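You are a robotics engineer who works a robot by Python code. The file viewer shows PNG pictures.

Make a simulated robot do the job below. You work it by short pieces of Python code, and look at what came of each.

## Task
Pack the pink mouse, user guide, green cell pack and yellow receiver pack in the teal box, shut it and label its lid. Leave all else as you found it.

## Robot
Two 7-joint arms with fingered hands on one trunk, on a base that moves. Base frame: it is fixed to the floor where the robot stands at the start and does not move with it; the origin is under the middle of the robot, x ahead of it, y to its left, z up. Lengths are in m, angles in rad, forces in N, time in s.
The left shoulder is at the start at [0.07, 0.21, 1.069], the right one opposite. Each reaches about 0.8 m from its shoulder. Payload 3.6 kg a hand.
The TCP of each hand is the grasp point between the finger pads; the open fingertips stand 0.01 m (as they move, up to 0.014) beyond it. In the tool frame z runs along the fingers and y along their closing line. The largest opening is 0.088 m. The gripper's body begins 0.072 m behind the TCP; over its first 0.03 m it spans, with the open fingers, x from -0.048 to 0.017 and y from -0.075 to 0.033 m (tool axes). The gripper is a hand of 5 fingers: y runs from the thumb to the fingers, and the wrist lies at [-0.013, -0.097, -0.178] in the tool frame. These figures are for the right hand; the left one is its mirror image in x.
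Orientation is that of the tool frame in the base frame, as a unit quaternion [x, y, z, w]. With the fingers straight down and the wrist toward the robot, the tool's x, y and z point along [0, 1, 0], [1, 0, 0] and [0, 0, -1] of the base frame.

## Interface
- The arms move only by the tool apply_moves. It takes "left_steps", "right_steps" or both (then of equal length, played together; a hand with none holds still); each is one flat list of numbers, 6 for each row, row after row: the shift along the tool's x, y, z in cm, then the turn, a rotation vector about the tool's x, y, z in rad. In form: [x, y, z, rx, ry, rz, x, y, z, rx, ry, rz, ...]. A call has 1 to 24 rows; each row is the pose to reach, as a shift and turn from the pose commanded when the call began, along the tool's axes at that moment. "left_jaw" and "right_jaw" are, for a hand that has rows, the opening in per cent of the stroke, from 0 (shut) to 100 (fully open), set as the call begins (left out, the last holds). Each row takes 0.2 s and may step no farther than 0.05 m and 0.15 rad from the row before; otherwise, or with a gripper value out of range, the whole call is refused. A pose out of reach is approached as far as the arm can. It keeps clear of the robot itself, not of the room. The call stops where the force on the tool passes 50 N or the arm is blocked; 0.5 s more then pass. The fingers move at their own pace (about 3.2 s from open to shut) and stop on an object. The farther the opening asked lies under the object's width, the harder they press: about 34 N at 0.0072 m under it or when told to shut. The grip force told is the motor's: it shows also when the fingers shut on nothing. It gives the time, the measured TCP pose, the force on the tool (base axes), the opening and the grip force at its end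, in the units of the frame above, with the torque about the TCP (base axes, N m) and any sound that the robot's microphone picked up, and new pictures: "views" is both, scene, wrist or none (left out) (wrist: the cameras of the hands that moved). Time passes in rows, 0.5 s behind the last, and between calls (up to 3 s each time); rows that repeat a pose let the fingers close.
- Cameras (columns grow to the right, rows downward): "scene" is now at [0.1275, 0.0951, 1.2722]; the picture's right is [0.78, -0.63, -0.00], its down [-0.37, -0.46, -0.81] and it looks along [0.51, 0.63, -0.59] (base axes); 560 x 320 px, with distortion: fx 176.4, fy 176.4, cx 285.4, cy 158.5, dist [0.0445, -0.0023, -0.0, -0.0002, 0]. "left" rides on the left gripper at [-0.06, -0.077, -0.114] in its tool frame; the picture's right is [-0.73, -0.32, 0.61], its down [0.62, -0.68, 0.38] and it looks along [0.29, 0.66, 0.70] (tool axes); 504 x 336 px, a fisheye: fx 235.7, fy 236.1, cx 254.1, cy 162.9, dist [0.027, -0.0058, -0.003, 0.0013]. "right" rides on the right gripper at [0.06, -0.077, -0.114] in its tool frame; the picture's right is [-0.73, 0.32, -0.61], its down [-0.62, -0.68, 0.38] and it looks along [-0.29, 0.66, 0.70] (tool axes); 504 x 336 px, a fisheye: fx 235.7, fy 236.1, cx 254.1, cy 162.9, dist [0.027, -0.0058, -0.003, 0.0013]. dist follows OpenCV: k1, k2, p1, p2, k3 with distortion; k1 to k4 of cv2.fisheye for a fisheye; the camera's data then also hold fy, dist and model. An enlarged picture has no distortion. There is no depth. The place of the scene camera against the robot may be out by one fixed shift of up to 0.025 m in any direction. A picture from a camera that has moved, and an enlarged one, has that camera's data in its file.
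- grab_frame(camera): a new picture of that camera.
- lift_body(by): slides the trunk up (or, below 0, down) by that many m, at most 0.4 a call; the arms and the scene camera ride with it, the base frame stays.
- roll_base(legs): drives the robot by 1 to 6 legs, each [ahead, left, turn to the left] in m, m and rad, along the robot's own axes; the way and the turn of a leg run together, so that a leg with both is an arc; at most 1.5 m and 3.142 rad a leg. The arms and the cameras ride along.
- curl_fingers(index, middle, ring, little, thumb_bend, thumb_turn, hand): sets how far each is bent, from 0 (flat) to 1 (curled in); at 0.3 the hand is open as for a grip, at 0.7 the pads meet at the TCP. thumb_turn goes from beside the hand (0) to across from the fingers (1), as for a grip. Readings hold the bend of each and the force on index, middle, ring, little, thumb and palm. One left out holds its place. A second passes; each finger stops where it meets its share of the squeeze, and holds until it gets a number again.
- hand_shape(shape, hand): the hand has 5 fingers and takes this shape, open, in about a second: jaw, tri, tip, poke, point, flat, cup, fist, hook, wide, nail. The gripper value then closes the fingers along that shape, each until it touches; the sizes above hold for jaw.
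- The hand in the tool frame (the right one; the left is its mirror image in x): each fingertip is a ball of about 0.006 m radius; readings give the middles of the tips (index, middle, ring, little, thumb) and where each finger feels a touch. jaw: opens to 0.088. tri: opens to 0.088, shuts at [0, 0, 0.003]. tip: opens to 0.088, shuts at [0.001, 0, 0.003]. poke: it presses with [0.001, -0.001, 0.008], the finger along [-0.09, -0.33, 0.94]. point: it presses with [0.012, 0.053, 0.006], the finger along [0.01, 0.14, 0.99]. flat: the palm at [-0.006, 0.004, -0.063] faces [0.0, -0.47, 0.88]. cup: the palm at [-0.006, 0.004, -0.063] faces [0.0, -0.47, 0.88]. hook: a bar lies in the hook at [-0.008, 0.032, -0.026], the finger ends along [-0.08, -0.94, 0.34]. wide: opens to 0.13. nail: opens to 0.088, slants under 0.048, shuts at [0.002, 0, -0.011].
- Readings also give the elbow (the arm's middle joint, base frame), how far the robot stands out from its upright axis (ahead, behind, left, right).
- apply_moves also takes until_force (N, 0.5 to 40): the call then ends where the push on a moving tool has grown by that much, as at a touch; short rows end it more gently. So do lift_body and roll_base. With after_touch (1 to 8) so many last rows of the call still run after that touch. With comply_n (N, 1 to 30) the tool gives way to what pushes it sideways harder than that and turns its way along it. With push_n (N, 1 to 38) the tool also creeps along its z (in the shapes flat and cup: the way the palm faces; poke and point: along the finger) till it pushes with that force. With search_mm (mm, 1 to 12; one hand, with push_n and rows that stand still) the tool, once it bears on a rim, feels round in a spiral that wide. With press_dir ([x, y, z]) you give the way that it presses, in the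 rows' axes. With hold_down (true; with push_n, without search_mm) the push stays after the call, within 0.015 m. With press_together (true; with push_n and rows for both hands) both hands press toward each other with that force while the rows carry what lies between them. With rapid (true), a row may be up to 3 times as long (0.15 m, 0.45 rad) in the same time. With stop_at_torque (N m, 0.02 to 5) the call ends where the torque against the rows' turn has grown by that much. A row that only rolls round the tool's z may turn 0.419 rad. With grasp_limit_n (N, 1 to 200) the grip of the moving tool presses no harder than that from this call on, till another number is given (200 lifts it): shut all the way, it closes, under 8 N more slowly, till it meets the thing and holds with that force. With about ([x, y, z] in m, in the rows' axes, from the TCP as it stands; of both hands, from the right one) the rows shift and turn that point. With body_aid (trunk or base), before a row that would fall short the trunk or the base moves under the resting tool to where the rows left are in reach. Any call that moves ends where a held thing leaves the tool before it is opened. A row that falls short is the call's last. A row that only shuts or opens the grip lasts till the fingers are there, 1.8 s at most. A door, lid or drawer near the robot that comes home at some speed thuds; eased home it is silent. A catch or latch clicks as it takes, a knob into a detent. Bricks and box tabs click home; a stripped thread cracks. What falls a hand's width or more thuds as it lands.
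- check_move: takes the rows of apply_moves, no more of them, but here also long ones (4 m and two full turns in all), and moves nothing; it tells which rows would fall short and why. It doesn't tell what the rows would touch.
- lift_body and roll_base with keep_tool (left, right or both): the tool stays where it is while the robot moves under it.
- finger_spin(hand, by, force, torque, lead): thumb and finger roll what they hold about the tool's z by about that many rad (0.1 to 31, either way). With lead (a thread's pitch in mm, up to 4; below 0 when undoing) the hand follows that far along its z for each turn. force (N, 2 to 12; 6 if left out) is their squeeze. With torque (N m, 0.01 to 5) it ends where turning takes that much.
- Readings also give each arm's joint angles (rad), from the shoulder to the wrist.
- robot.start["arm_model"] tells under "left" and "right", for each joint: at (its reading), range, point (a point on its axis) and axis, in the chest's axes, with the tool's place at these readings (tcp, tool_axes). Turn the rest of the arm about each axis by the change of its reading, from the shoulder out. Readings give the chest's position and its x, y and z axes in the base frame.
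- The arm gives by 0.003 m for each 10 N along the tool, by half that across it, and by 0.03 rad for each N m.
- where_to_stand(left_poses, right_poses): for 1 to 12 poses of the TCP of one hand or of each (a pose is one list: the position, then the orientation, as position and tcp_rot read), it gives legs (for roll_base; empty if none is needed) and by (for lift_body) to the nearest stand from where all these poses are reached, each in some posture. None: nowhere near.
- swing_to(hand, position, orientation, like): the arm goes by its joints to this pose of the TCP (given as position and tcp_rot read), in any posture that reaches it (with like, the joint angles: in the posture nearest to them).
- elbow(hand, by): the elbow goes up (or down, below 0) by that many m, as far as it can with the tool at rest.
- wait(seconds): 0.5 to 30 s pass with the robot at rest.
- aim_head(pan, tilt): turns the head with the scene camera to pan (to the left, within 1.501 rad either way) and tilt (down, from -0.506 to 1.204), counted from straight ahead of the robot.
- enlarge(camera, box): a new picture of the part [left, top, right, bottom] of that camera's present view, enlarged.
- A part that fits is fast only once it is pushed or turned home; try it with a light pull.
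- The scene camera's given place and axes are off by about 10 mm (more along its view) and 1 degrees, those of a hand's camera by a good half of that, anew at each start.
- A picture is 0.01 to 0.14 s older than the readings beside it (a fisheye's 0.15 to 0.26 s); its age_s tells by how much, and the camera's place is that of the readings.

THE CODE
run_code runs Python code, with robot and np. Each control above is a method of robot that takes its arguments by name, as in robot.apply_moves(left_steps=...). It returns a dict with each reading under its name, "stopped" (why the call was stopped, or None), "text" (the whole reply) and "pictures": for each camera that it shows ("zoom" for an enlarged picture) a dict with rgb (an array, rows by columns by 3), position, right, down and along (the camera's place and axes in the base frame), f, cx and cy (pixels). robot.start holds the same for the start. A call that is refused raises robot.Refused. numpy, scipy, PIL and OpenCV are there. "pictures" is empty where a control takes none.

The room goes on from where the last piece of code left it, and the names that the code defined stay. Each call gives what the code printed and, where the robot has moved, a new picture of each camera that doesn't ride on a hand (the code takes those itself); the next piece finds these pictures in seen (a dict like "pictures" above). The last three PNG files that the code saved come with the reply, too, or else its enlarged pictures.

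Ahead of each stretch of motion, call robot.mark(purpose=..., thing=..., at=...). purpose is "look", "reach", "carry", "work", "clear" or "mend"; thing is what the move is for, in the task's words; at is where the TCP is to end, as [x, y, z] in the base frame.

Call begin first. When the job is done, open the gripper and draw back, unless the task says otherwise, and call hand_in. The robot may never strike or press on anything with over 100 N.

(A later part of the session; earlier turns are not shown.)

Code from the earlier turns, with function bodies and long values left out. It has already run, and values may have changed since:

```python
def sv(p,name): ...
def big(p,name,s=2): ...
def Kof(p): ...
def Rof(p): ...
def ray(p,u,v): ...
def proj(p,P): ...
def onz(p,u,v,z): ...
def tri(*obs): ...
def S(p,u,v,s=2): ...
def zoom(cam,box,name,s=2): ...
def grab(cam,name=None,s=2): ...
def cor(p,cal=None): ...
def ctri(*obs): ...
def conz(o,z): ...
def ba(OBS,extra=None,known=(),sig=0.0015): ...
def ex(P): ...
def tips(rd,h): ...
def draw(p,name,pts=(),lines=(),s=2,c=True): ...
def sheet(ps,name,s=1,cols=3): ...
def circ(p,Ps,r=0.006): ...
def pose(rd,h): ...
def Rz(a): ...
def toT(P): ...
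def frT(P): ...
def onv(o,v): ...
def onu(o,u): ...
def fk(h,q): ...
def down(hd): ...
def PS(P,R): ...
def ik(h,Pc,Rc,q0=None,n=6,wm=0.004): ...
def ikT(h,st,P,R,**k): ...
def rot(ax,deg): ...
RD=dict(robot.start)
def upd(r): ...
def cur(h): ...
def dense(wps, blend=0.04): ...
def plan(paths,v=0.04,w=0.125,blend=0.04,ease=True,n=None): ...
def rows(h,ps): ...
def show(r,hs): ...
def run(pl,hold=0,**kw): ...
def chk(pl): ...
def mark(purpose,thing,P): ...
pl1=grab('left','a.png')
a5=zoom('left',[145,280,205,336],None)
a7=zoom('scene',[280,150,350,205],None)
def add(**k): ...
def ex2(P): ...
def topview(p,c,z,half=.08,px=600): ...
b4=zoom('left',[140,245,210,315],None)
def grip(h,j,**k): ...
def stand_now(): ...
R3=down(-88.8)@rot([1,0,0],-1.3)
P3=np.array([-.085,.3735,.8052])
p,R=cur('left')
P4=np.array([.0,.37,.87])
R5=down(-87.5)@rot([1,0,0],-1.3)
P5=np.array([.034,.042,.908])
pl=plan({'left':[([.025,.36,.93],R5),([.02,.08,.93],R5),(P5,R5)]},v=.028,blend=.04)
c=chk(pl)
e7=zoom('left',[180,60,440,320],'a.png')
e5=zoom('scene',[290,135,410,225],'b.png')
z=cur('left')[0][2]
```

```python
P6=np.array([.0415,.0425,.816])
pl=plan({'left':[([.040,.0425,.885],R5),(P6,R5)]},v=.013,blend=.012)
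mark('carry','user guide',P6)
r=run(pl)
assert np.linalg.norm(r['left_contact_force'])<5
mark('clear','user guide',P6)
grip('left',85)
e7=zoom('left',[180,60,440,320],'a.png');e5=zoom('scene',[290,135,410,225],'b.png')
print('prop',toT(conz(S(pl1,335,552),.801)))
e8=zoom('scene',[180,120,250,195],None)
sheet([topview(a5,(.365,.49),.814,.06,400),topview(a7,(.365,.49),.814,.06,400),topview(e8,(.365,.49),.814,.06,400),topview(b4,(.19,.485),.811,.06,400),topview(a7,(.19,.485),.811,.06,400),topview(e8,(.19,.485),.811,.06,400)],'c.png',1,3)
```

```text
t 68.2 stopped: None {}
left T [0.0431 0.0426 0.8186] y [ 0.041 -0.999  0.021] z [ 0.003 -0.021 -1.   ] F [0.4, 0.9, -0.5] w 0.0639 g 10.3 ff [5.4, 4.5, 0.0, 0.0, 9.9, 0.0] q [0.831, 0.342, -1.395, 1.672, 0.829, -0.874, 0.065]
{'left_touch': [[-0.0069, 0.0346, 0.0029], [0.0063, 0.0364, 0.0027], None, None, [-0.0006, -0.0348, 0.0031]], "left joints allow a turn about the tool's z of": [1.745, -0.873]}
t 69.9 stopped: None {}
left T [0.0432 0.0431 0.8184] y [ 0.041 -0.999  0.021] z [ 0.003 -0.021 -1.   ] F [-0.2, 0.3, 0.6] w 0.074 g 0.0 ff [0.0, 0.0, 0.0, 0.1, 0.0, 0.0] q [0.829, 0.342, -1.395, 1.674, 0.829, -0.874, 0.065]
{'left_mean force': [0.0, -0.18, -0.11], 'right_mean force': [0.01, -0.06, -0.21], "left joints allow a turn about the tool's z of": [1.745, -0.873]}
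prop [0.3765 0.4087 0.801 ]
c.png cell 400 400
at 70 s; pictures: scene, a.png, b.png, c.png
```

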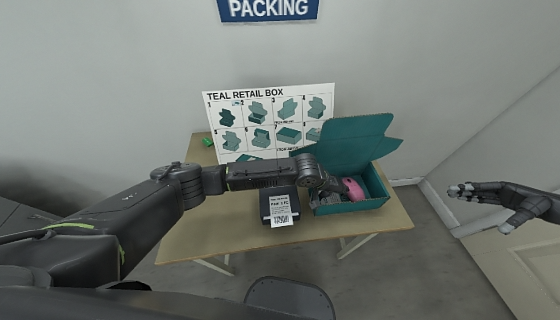

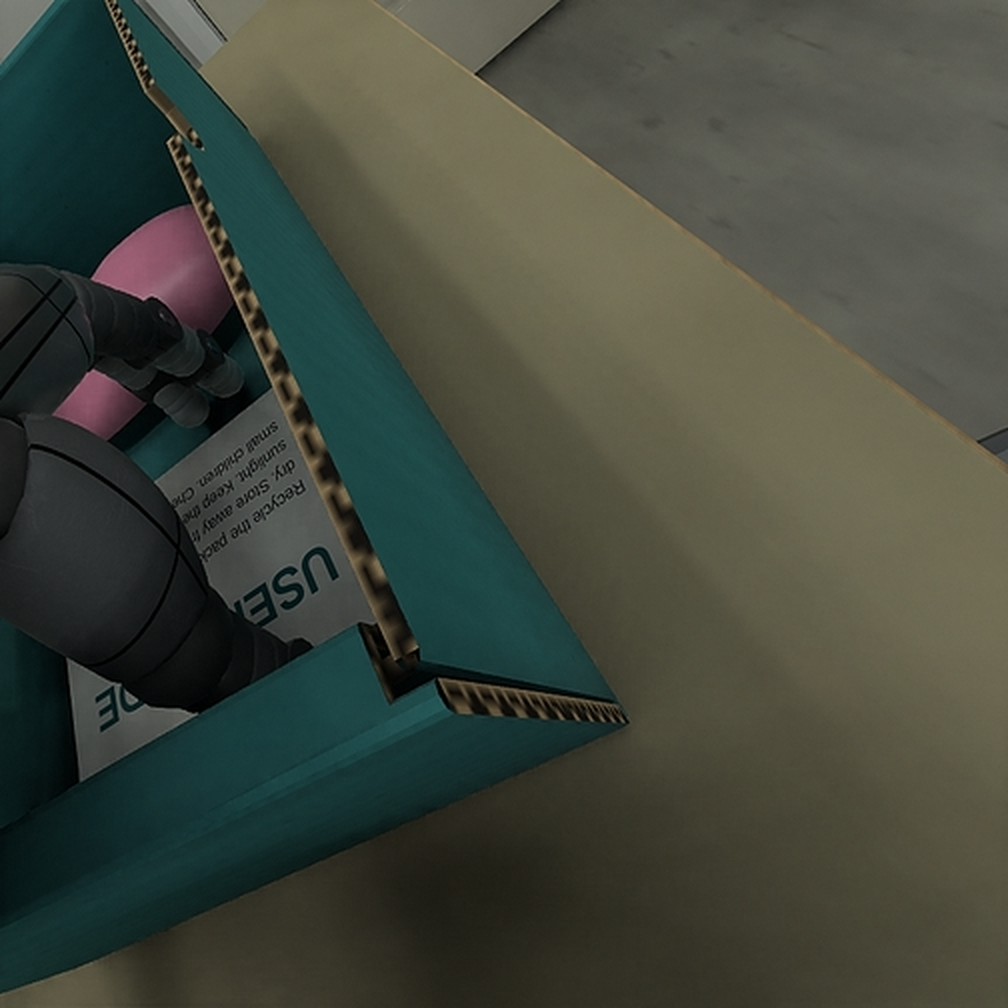

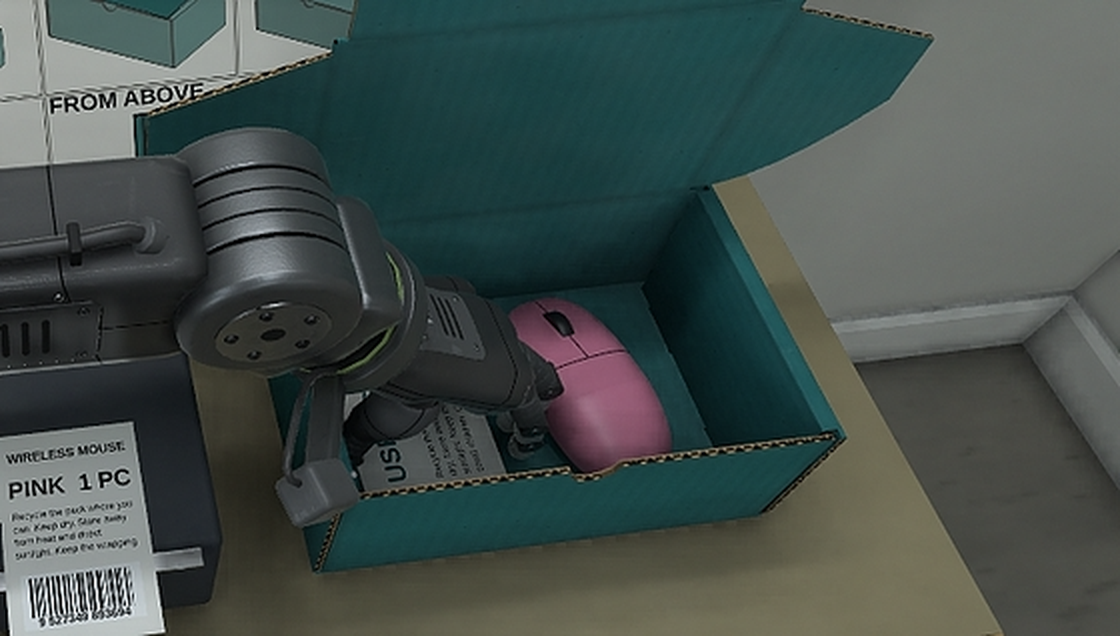

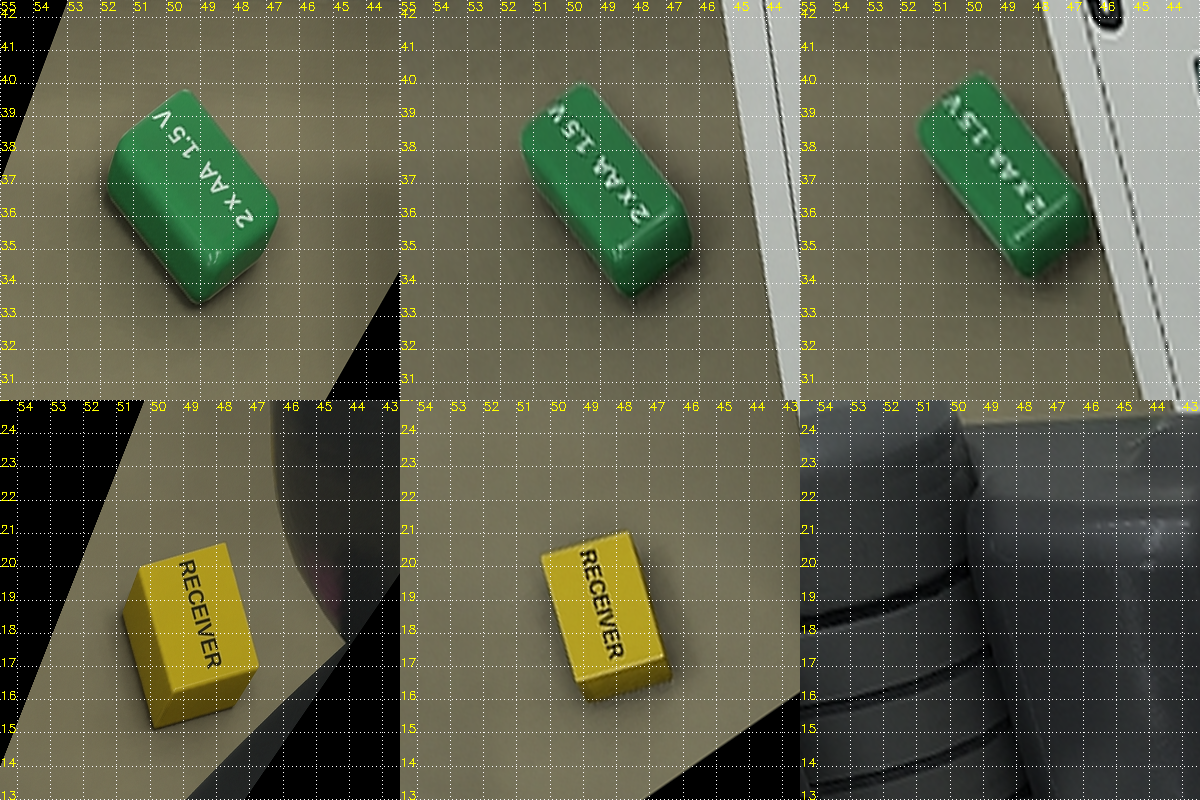

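```python
p,R=cur('left')
Rgr=down(-51)@rot([0,1,0],6)@rot([1,0,0],-1)
Pgr=np.array([.373,.492,.8128])
Pa=np.array([.14,.525,.915])
pl=plan({'left':[([.04,.043,.945],R5),([.05,.25,.935],R5),(Pa,down(-70)@rot([0,1,0],3))]},v=.035,blend=.04);c=chk(pl)
assert 'every row is in reach' in c['text']
mark('reach','green cell pack',Pgr)
r=run(pl);assert np.linalg.norm(cur('left')[0]-Pa)<.01
pl=plan({'left':[([.32,.52,.875],Rgr),(Pgr+[-.003,.003,.035],Rgr)]},v=.03,blend=.04);c=chk(pl)
assert 'every row is in reach' in c['text']
run(pl,left_jaw=56)
e7=zoom('left',[200,110,400,300],'a.png');e5=zoom('scene',[290,135,410,225],'b.png');e8=zoom('scene',[175,105,245,165],None)
sheet([topview(e7,(.373,.492),.815,.05,500),circ(e8,tips(RD,'left'))],'c.png')
```

```text
19 rows: every row is in reach
left fingertips at the last pose, as now bent (base frame): [[0.658, 0.639, 0.911], [0.669, 0.648, 0.91], [0.648, 0.695, 0.961], [0.655, 0.701, 0.969], [0.61, 0.714, 0.912]]
t 75.0 stopped: None {}
left T [0.1388 0.5248 0.9152] y [ 0.344 -0.939 -0.001] z [ 0.044  0.017 -0.999] F [0.0, -0.4, 0.5] w 0.074 g 0.1 ff [0.1, 0.1, 0.1, 0.0, 0.0, 0.0] q [0.702, 1.724, -1.222, 1.937, 2.147, -0.593, -1.143]
{"left joints allow a turn about the tool's z of": [1.047, -0.349]}
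10 rows: every row is in reach
left fingertips at the last pose, as now bent (base frame): [[0.9, 0.688, 0.845], [0.908, 0.7, 0.845], [0.87, 0.735, 0.895], [0.874, 0.743, 0.902], [0.831, 0.743, 0.845]]
t 77.6 stopped: None {}
left T [0.3686 0.4953 0.8505] y [ 0.624 -0.781  0.016] z [ 0.09   0.052 -0.995] F [-0.4, 0.3, 0.1] w 0.0506 g 0.0 ff [0.0, 0.0, 0.1, 0.0, 0.1, 0.1] q [0.958, 0.969, -1.166, 0.944, 1.845, -0.74, -0.96]
{"left joints allow a turn about the tool's z of": [0.349, -0.175]}
c.png cell 560 500
at 78 s; pictures: scene, a.png, b.png, c.png
```

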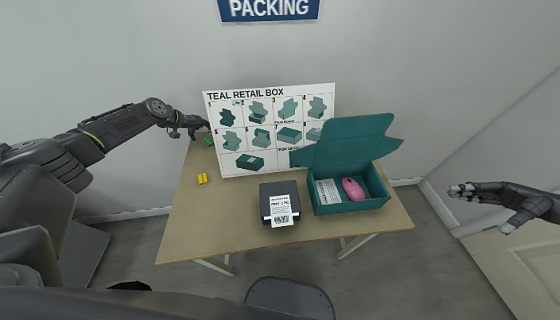

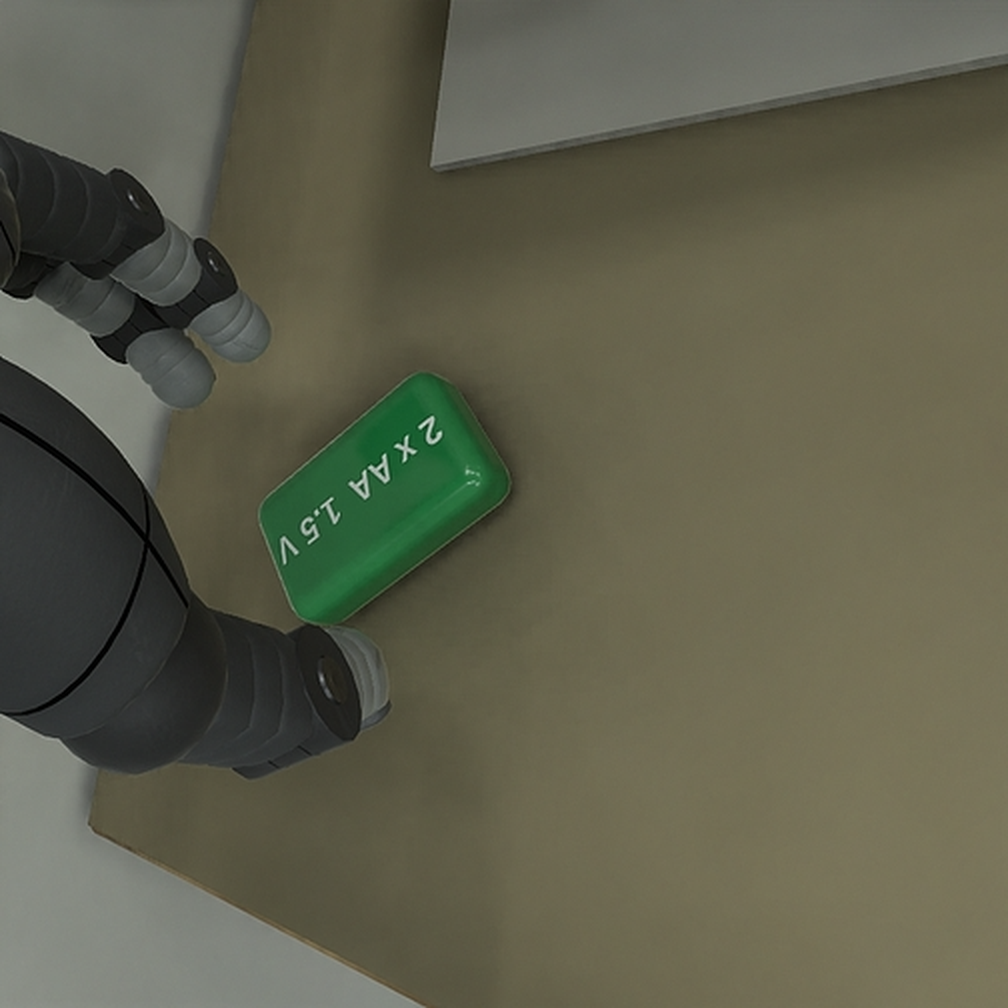

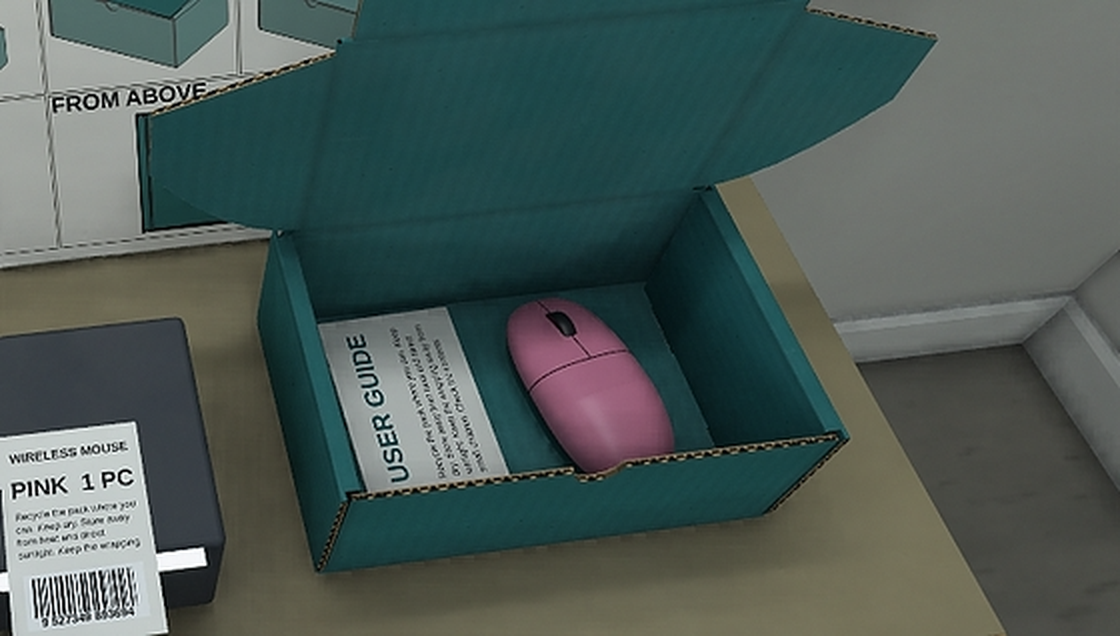

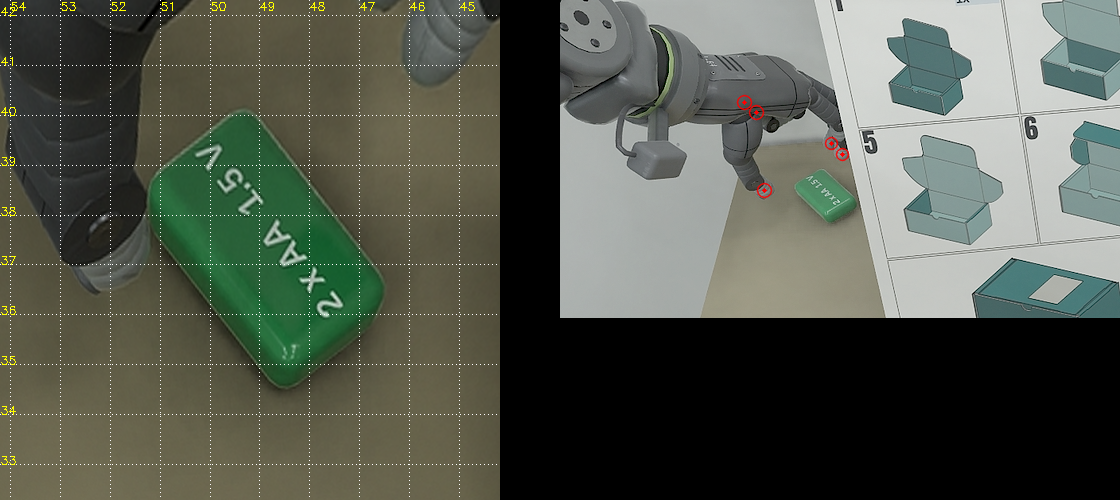

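```python
Pgr=np.array([.3745,.490,.8105])
mark('reach','green cell pack',Pgr)
run(plan({'left':[(Pgr+[0,0,.018],Rgr),(Pgr,Rgr)]},v=.007,blend=.006),until_force=2.5);print(toT(tips(RD,'left')))
grip('left',0,grasp_limit_n=9);print(toT(tips(RD,'left')))
e7=zoom('left',[200,110,400,300],'a.png')
```

```text
t 80.1 stopped: stopped in row 7 (left hand): the force on the tool changed by as much as was asked; the commanded pose now lies on the row's line, as far along as the tool got {}
left T [0.3772 0.4879 0.8111] y [ 0.63  -0.777  0.023] z [ 0.1    0.052 -0.994] F [0.5, 0.1, 0.2] w 0.0504 g 0.0 ff [0.1, 0.0, 0.1, 0.1, 0.1, 0.1] q [0.92, 0.838, -1.114, 0.742, 1.88, -0.724, -1.103]
{"left joints allow a turn about the tool's z of": [0.175, -0.175], 'stopped in row 7 (left hand)': "the force on the tool changed by as much as was asked; the commanded pose now lies on the row's line, as far along as the tool got"}
[[0.3923 0.4593 0.8067]
 [0.4024 0.4682 0.8092]
 [0.3848 0.5032 0.8606]
 [0.3913 0.5108 0.8654]
 [0.3562 0.5126 0.8076]]
t 82.2 stopped: None {}
left T [0.3771 0.4878 0.8112] y [ 0.63  -0.777  0.023] z [ 0.1    0.052 -0.994] F [0.5, -0.7, 0.8] w 0.0225 g 9.1 ff [4.6, 4.2, 0.1, 0.0, 8.8, 0.0] q [0.92, 0.838, -1.114, 0.744, 1.88, -0.723, -1.105]
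{'left_mean force': [-0.01, 0.05, 0.44], 'left_touch': [[-0.0072, 0.0122, 0.0025], [0.0074, 0.0127, 0.0033], None, None, [-0.0003, -0.0173, 0.0026]], 'right_mean force': [-0.13, 0.19, -0.03], "left joints allow a turn about the tool's z of": [0.175, -0.175]}
[[0.3815 0.4708 0.8077]
 [0.3932 0.4809 0.8099]
 [0.3839 0.5027 0.8639]
 [0.3902 0.5083 0.8701]
 [0.3643 0.5038 0.8083]]
at 82 s; pictures: scene, a.png
```

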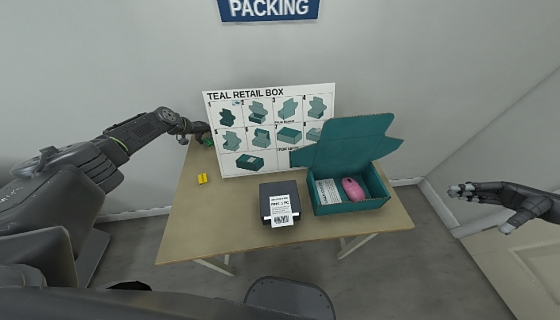

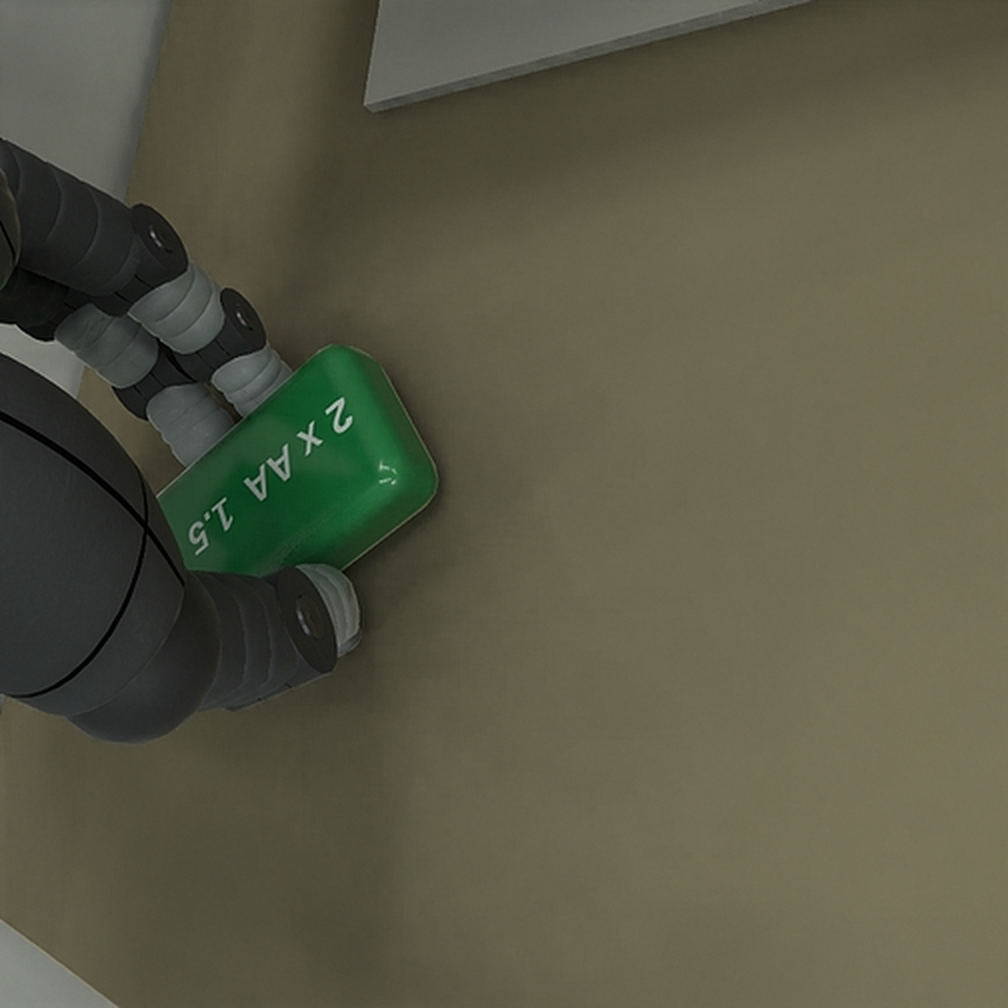

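```python
p,R=cur('left')
R7=down(-88)@rot([0,1,0],10)@rot([1,0,0],-1)
P7=np.array([.083,.027,.820])
pl=plan({'left':[(p+[-.003,.003,.04],R),([.30,.52,.885],R),([.11,.515,.92],down(-70)@rot([0,1,0],6)),([.075,.38,.925],down(-80)@rot([0,1,0],6))]},v=.03,blend=.05);c=chk(pl)
assert 'every row is in reach' in c['text']
mark('carry','green cell pack',P7)
r=run(pl);assert r['stopped'] is None and r['left_gripper_force']>6
Pa=np.array([.072,.027,.91])
pl=plan({'left':[([.055,.2,.93],R7),([.06,.05,.93],R7),(Pa,R7)]},v=.032,blend=.04);c=chk(pl)
assert 'every row is in reach' in c['text']
r=run(pl);assert r['stopped'] is None and np.linalg.norm(cur('left')[0]-Pa)<.008
r=run(plan({'left':[([.081,.027,.875],R7),(P7,R7)]},v=.014,blend=.015))
e7=zoom('left',[180,60,440,320],'a.png');e5=zoom('scene',[290,135,410,225],'b.png');zoom('right',[150,60,320,215],'c.png')
```

```text
16 rows: every row is in reach
left fingertips at the last pose, as now bent (base frame): [[0.619, 0.505, 0.921], [0.632, 0.512, 0.923], [0.629, 0.535, 0.978], [0.636, 0.54, 0.984], [0.608, 0.541, 0.922]]
t 86.0 stopped: None {}
left T [0.073  0.3813 0.9242] y [ 0.176 -0.984 -0.005] z [ 0.106  0.023 -0.994] F [0.7, -0.7, 0.1] w 0.0223 g 8.6 ff [4.5, 4.1, 0.0, 0.0, 8.5, 0.0] q [0.677, 1.553, -1.134, 2.353, 1.33, -0.616, -0.344]
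{'left_touch': [[-0.0069, 0.0117, 0.0028], [0.0083, 0.0123, 0.0036], None, None, [0.0005, -0.0164, 0.0034]], "left joints allow a turn about the tool's z of": [3.316, -0.524]}
13 rows: every row is in reach
left fingertips at the last pose, as now bent (base frame): [[0.72, 0.166, 0.909], [0.734, 0.171, 0.911], [0.73, 0.192, 0.97], [0.738, 0.196, 0.976], [0.714, 0.203, 0.909]]
t 90.0 stopped: None {}
left T [0.0727 0.0264 0.9108] y [ 0.027 -1.     0.016] z [ 0.169 -0.011 -0.985] F [-0.2, 0.2, 0.4] w 0.0225 g 8.8 ff [4.2, 4.7, 0.0, 0.0, 8.9, 0.0] q [0.937, 0.3, -1.276, 1.801, 0.766, -1.117, 0.084]
{'left_touch': [[-0.0073, 0.0117, 0.0029], [0.0078, 0.0121, 0.0029], None, None, [0.0, -0.0166, 0.0031]], "left joints allow a turn about the tool's z of": [1.92, -0.698]}
t 92.3 stopped: None {}
left T [0.0832 0.0266 0.8206] y [ 0.035 -0.999  0.018] z [ 0.177 -0.011 -0.984] F [0.1, 0.6, -1.1] w 0.0229 g 9.2 ff [4.1, 4.7, 0.1, 0.0, 8.7, 0.0] q [0.815, 0.276, -1.335, 1.593, 0.674, -0.908, -0.003]
{'left_touch': [[-0.0078, 0.0121, 0.003], [0.0079, 0.0117, 0.0039], None, None, [0.0001, -0.0162, 0.0025]], "left joints allow a turn about the tool's z of": [1.745, -1.222]}
at 92 s; pictures: scene, a.png, b.png, c.png
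```

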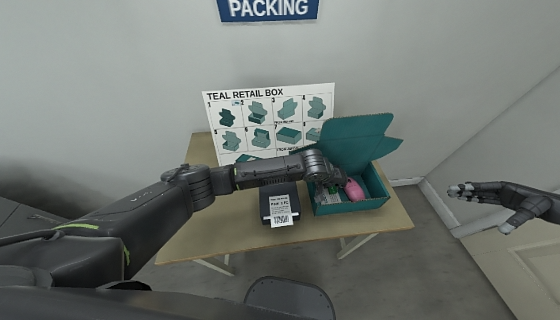

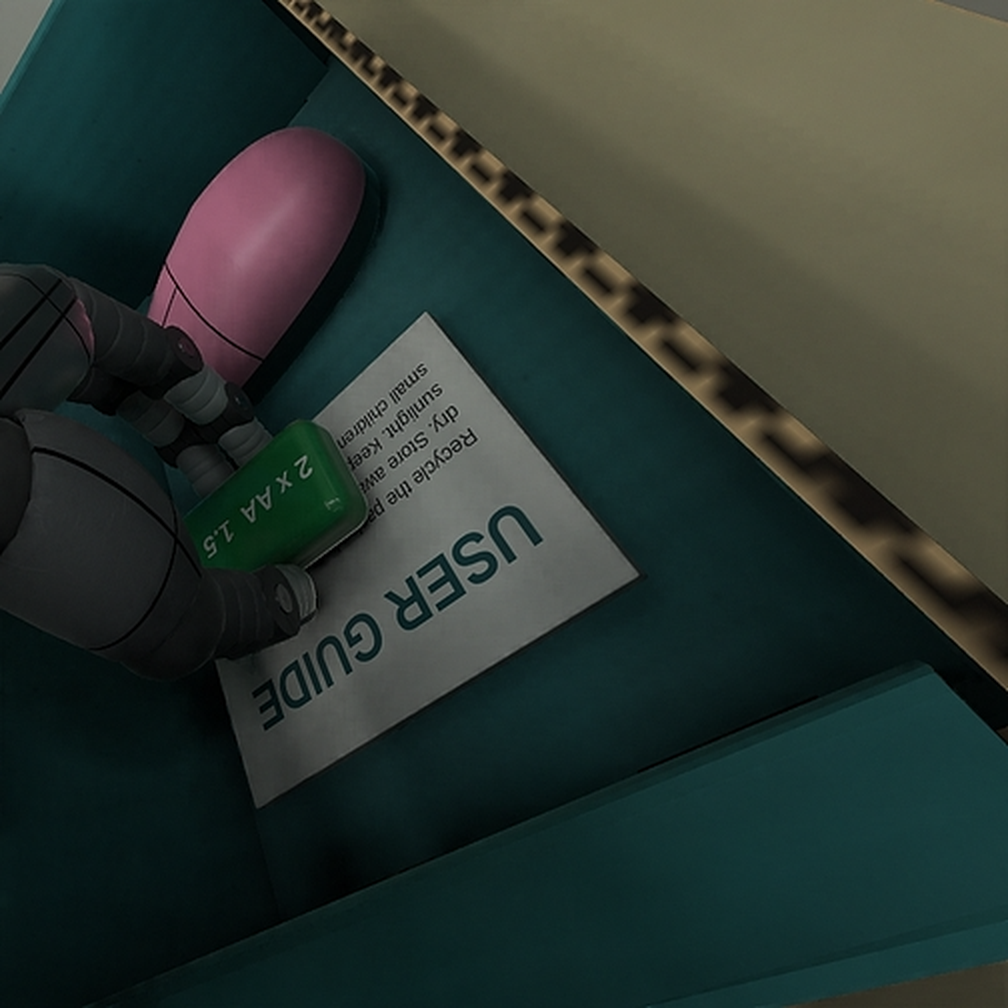

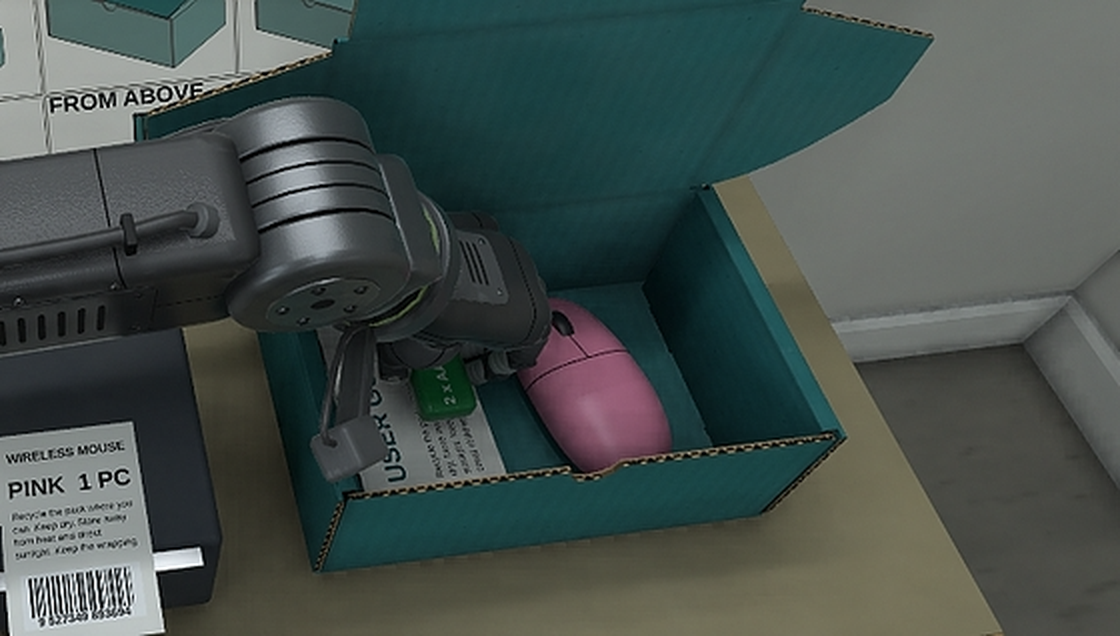

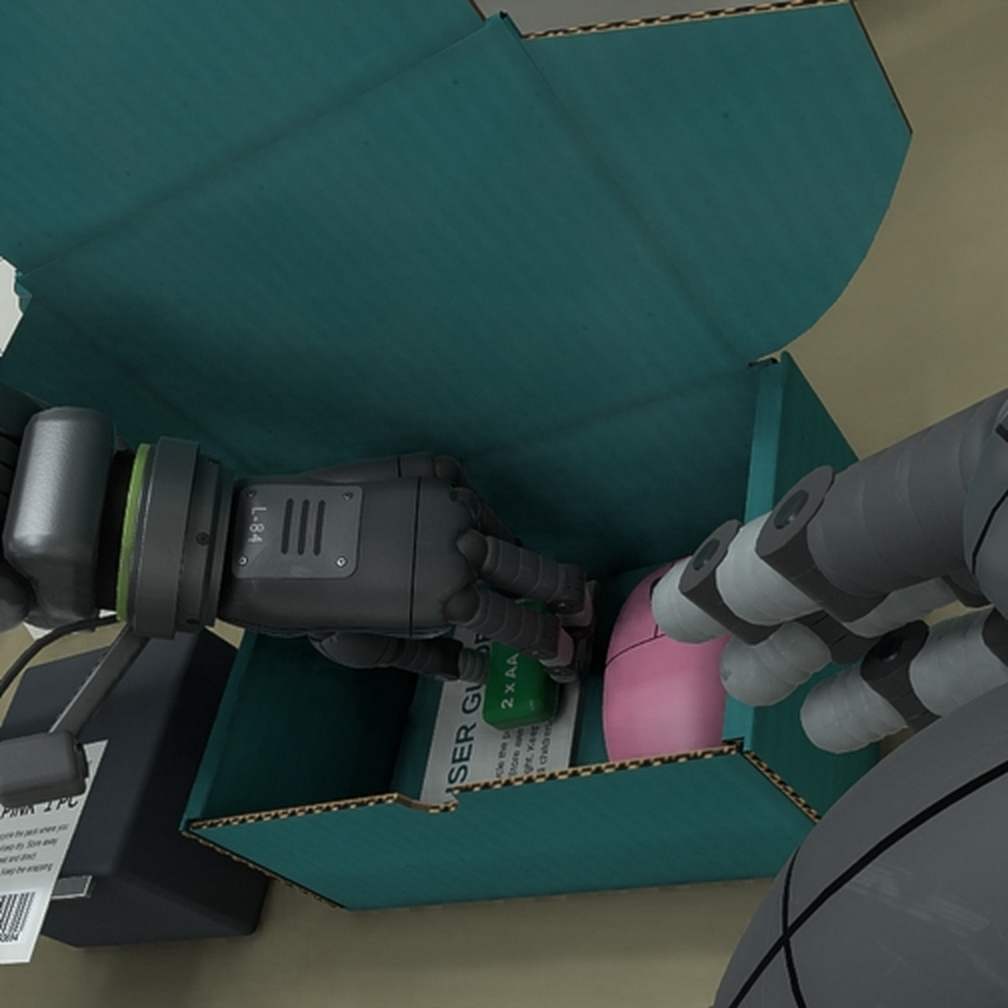

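```python
mark('clear','green cell pack',P7)
grip('left',47)
Ry=down(-74)@rot([0,1,0],2)@rot([1,0,0],-1)
Py=np.array([.186,.488,.8105])
Pa=Py+[-.005,.005,.035]
pl=plan({'left':[([.08,.027,.87],R7),([.062,.03,.94],R7),([.055,.2,.935],R7),([.075,.40,.925],down(-80)@rot([0,1,0],4)),([.11,.505,.89],Ry),(Pa,Ry)]},v=.034,blend=.04);c=chk(pl)
assert 'every row is in reach' in c['text']
mark('reach','yellow receiver pack',Py)
r=run(pl)
e7=zoom('left',[200,110,400,300],'a.png');e5=zoom('scene',[290,135,410,225],'b.png')
sheet([topview(e7,(.186,.487),.811,.04,500)],'c.png')
```

```text
t 93.7 stopped: None {}
left T [0.0832 0.0265 0.8208] y [ 0.035 -0.999  0.018] z [ 0.177 -0.011 -0.984] F [-0.3, -0.2, 0.2] w 0.0406 g 0.0 ff [0.0, 0.0, 0.0, 0.0, 0.0, 0.0] q [0.815, 0.276, -1.335, 1.593, 0.674, -0.908, -0.003]
{'left_mean force': [-0.1, -0.12, -0.24], 'right_mean force': [-0.21, 0.19, 0.18], "left joints allow a turn about the tool's z of": [1.745, -1.222]}
21 rows: every row is in reach
left fingertips at the last pose, as now bent (base frame): [[0.695, 0.636, 0.84], [0.707, 0.643, 0.842], [0.699, 0.678, 0.892], [0.707, 0.683, 0.898], [0.671, 0.685, 0.84]]
t 98.9 stopped: None {}
left T [0.1824 0.4942 0.8449] y [ 0.274 -0.961  0.021] z [ 0.034 -0.012 -0.999] F [0.0, 0.1, -0.5] w 0.0409 g 0.1 ff [0.1, 0.0, 0.0, 0.1, 0.0, 0.0] q [0.644, 1.428, -1.178, 1.66, 2.108, -0.646, -1.241]
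{"left joints allow a turn about the tool's z of": [2.443, -0.349]}
c.png cell 500 500
at 99 s; pictures: scene, a.png, b.png, c.png
```

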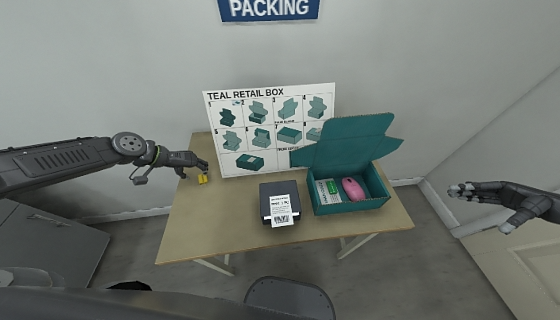

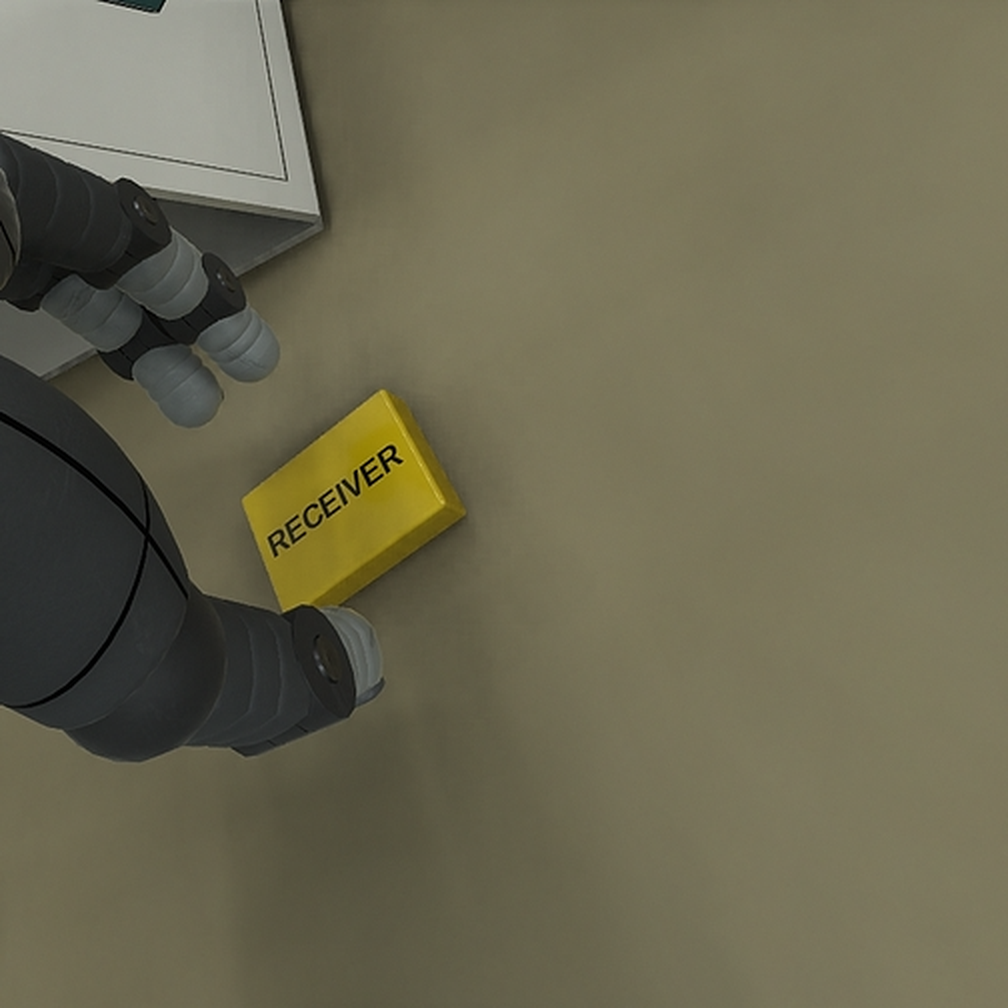

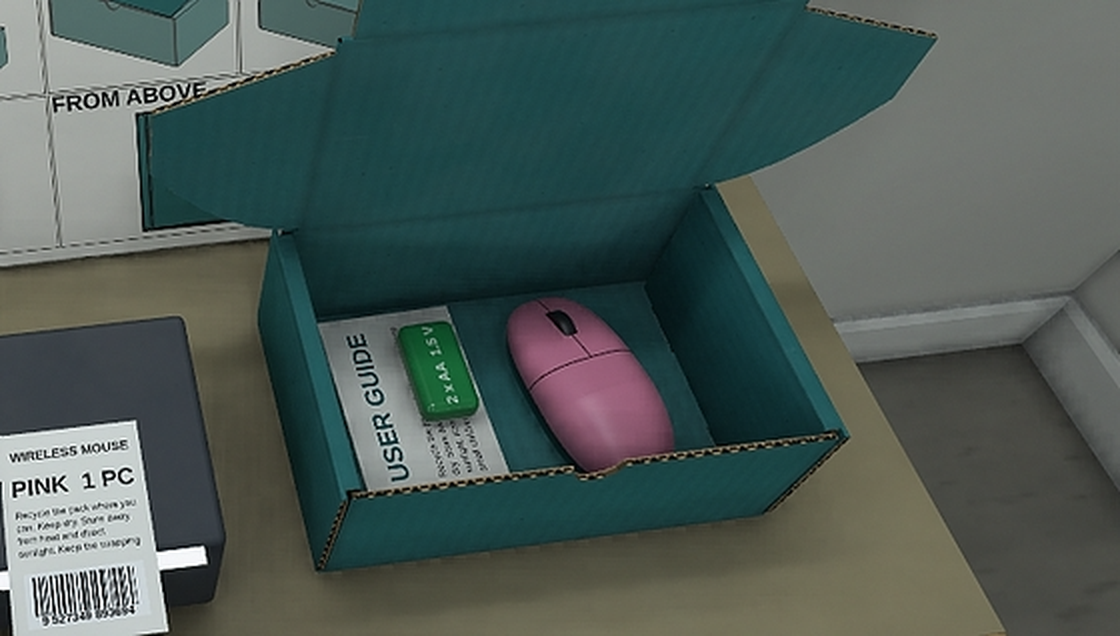

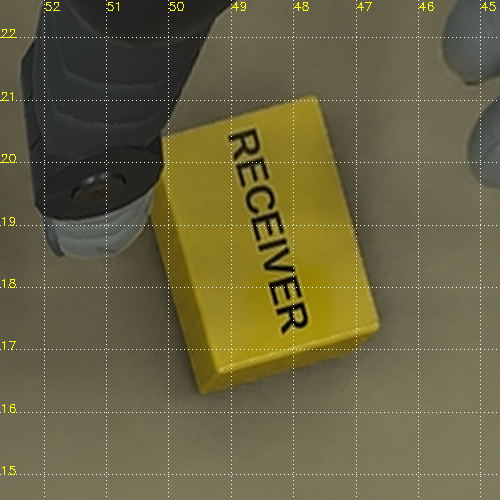

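```python
Py=np.array([.1875,.487,.8105])
mark('reach','yellow receiver pack',Py)
run(plan({'left':[(Py+[0,0,.02],Ry),(Py,Ry)]},v=.007,blend=.006),left_jaw=54,until_force=2.5);print(toT(tips(RD,'left')))
r=grip('left',0,grasp_limit_n=8);print(toT(tips(RD,'left')))
assert .017<r['left_grip_width']<.03
p,R=cur('left')
R8=down(-88)@rot([0,1,0],3)@rot([1,0,0],2)
P8=np.array([.043,.053,.820]);Pa=np.array([.043,.05,.905])
pl=plan({'left':[(p+[-.003,.002,.04],R),([.11,.49,.90],R),([.07,.38,.928],down(-80)@rot([0,1,0],3)),([.045,.2,.93],R8),([.043,.07,.93],R8),(Pa,R8)]},v=.032,blend=.04);c=chk(pl)
assert 'every row is in reach' in c['text']
mark('carry','yellow receiver pack',P8)
r=run(pl)
e7=zoom('left',[180,60,440,320],'a.png')
sheet([topview(e5,(.065,.02),.819,.09,600),topview(e7,(.065,.02),.819,.09,600)],'c.png')
```

```text
t 100.9 stopped: None {}
left T [0.1872 0.4855 0.8105] y [ 0.274 -0.962  0.017] z [ 0.04  -0.006 -0.999] F [-0.1, -0.1, 1.6] w 0.0463 g 0.0 ff [0.0, 0.0, 0.0, 0.0, 2.7, 0.0] q [0.677, 1.344, -1.265, 1.576, 2.117, -0.599, -1.292]
{'left_touch': [None, None, None, None, [-0.0026, -0.0334, 0.0091]], "left joints allow a turn about the tool's z of": [2.443, -0.349]}
[[0.1891 0.4563 0.8075]
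 [0.2025 0.4593 0.8079]
 [0.2031 0.4983 0.8567]
 [0.2127 0.5015 0.8629]
 [0.1796 0.5141 0.8065]]
t 103.1 stopped: None {}
left T [0.1872 0.4855 0.8104] y [ 0.274 -0.962  0.015] z [ 0.038 -0.004 -0.999] F [-0.7, 1.0, 2.9] w 0.0181 g 8.1 ff [6.6, 3.6, 0.0, 0.0, 11.8, 0.1] q [0.679, 1.342, -1.265, 1.574, 2.115, -0.6, -1.29]
{'left_mean force': [-0.61, 1.04, 3.89], 'left_touch': [[-0.0079, 0.0066, 0.0038], [0.0066, 0.0081, 0.0026], None, None, [0.0007, -0.0214, 0.0041]], 'right_mean force': [0.04, -0.09, -0.03], "left joints allow a turn about the tool's z of": [2.443, -0.349]}
[[0.1824 0.4736 0.8061]
 [0.1967 0.4758 0.8075]
 [0.2037 0.4968 0.863 ]
 [0.2118 0.4997 0.8673]
 [0.1814 0.5097 0.807 ]]
20 rows: every row is in reach
left fingertips at the last pose, as now bent (base frame): [[0.68, 0.186, 0.9], [0.695, 0.189, 0.902], [0.7, 0.208, 0.957], [0.709, 0.21, 0.962], [0.677, 0.222, 0.903]]
t 107.9 stopped: None {}
left T [0.0427 0.0508 0.9014] y [ 0.038 -0.999 -0.033] z [ 0.053  0.035 -0.998] F [0.4, -0.5, 0.1] w 0.0176 g 8.0 ff [5.8, 4.1, 0.0, 0.0, 9.9, 0.1] q [0.918, 0.349, -1.288, 1.874, 0.848, -1.162, 0.145]
{'left_touch': [[-0.0067, 0.0068, 0.0035], [0.0081, 0.0079, 0.0028], None, None, [0.0006, -0.02, 0.0028]], "left joints allow a turn about the tool's z of": [1.92, -0.524]}
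c.png cell 600 600
at 108 s; pictures: scene, a.png, c.png
```

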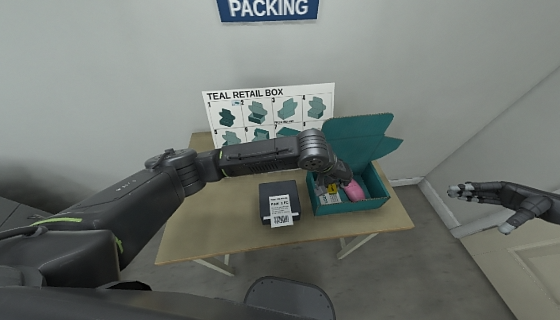

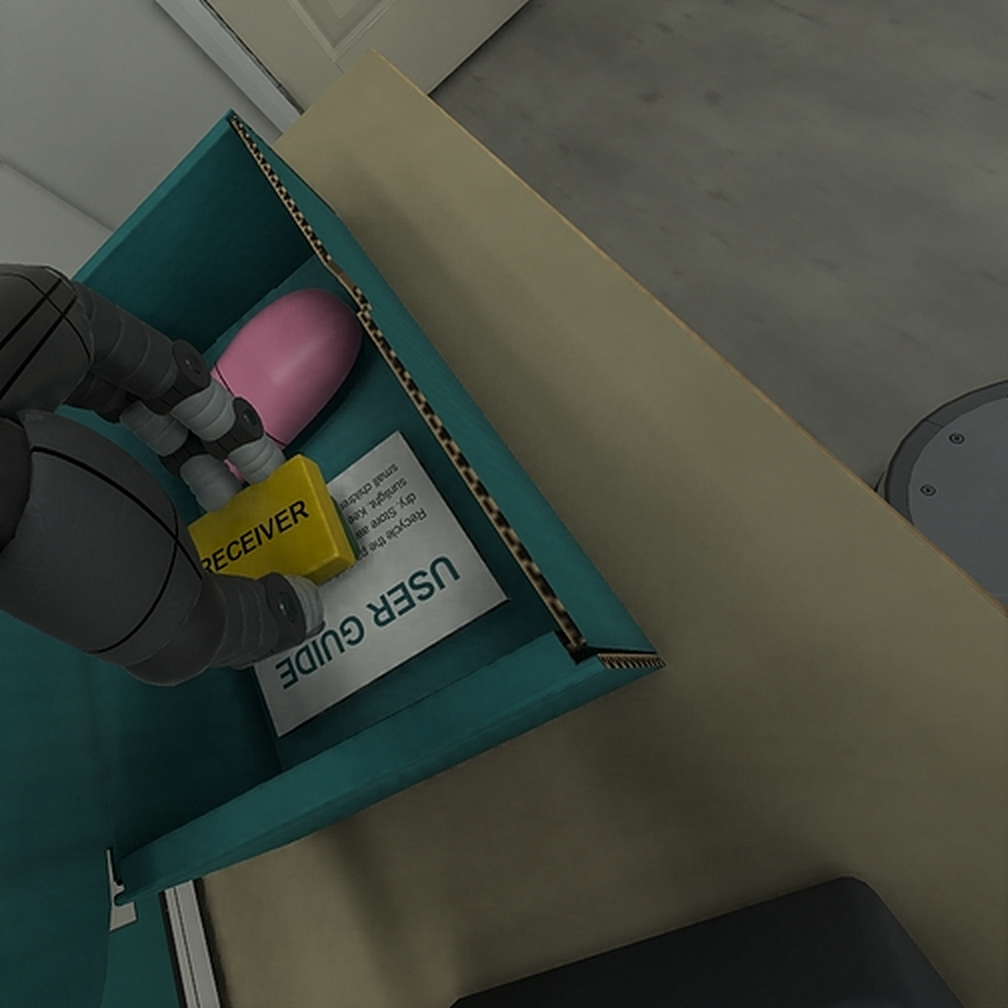

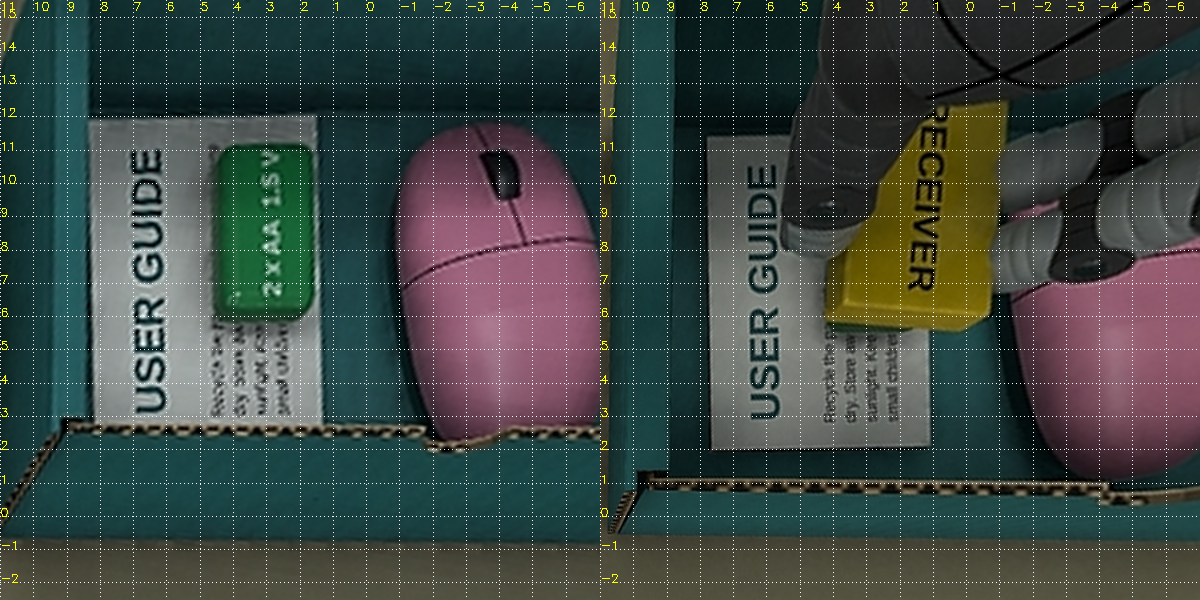

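```python
R8=down(-86)@rot([0,1,0],3)@rot([1,0,0],2)
P8=np.array([.042,.052,.820])
mark('carry','yellow receiver pack',P8)
r=run(plan({'left':[(P8,R8)]},v=.014))
assert np.linalg.norm(r['left_contact_force'])<5
mark('clear','yellow receiver pack',P8)
grip('left',52)
e7=zoom('left',[180,60,440,320],'a.png');e5=zoom('scene',[290,100,420,225],'b.png');zoom('right',[150,60,320,215],'c.png')
```

```text
t 110.8 stopped: None {}
left T [0.0427 0.0532 0.8238] y [ 0.067 -0.997 -0.037] z [ 0.049  0.041 -0.998] F [-0.7, -0.7, -0.2] w 0.0153 g 7.8 ff [5.9, 4.4, 0.0, 0.1, 10.4, 0.0] q [0.815, 0.34, -1.367, 1.728, 0.744, -0.995, 0.115]
{'left_touch': [[-0.007, 0.0071, 0.0047], [0.0095, 0.009, 0.0032], None, None, [0.001, -0.0203, 0.0034]], "left joints allow a turn about the tool's z of": [1.92, -0.698]}
t 112.5 stopped: None {}
left T [0.0426 0.0532 0.8238] y [ 0.067 -0.997 -0.037] z [ 0.049  0.041 -0.998] F [-1.0, 0.2, 0.2] w 0.0458 g 0.1 ff [0.0, 0.0, 0.0, 0.1, 0.0, 0.0] q [0.815, 0.34, -1.367, 1.728, 0.745, -0.995, 0.115]
{'left_mean force': [-0.11, -0.05, -0.01], 'right_mean force': [0.11, 0.21, 0.08], "left joints allow a turn about the tool's z of": [1.92, -0.698]}
at 113 s; pictures: scene, a.png, b.png, c.png
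```

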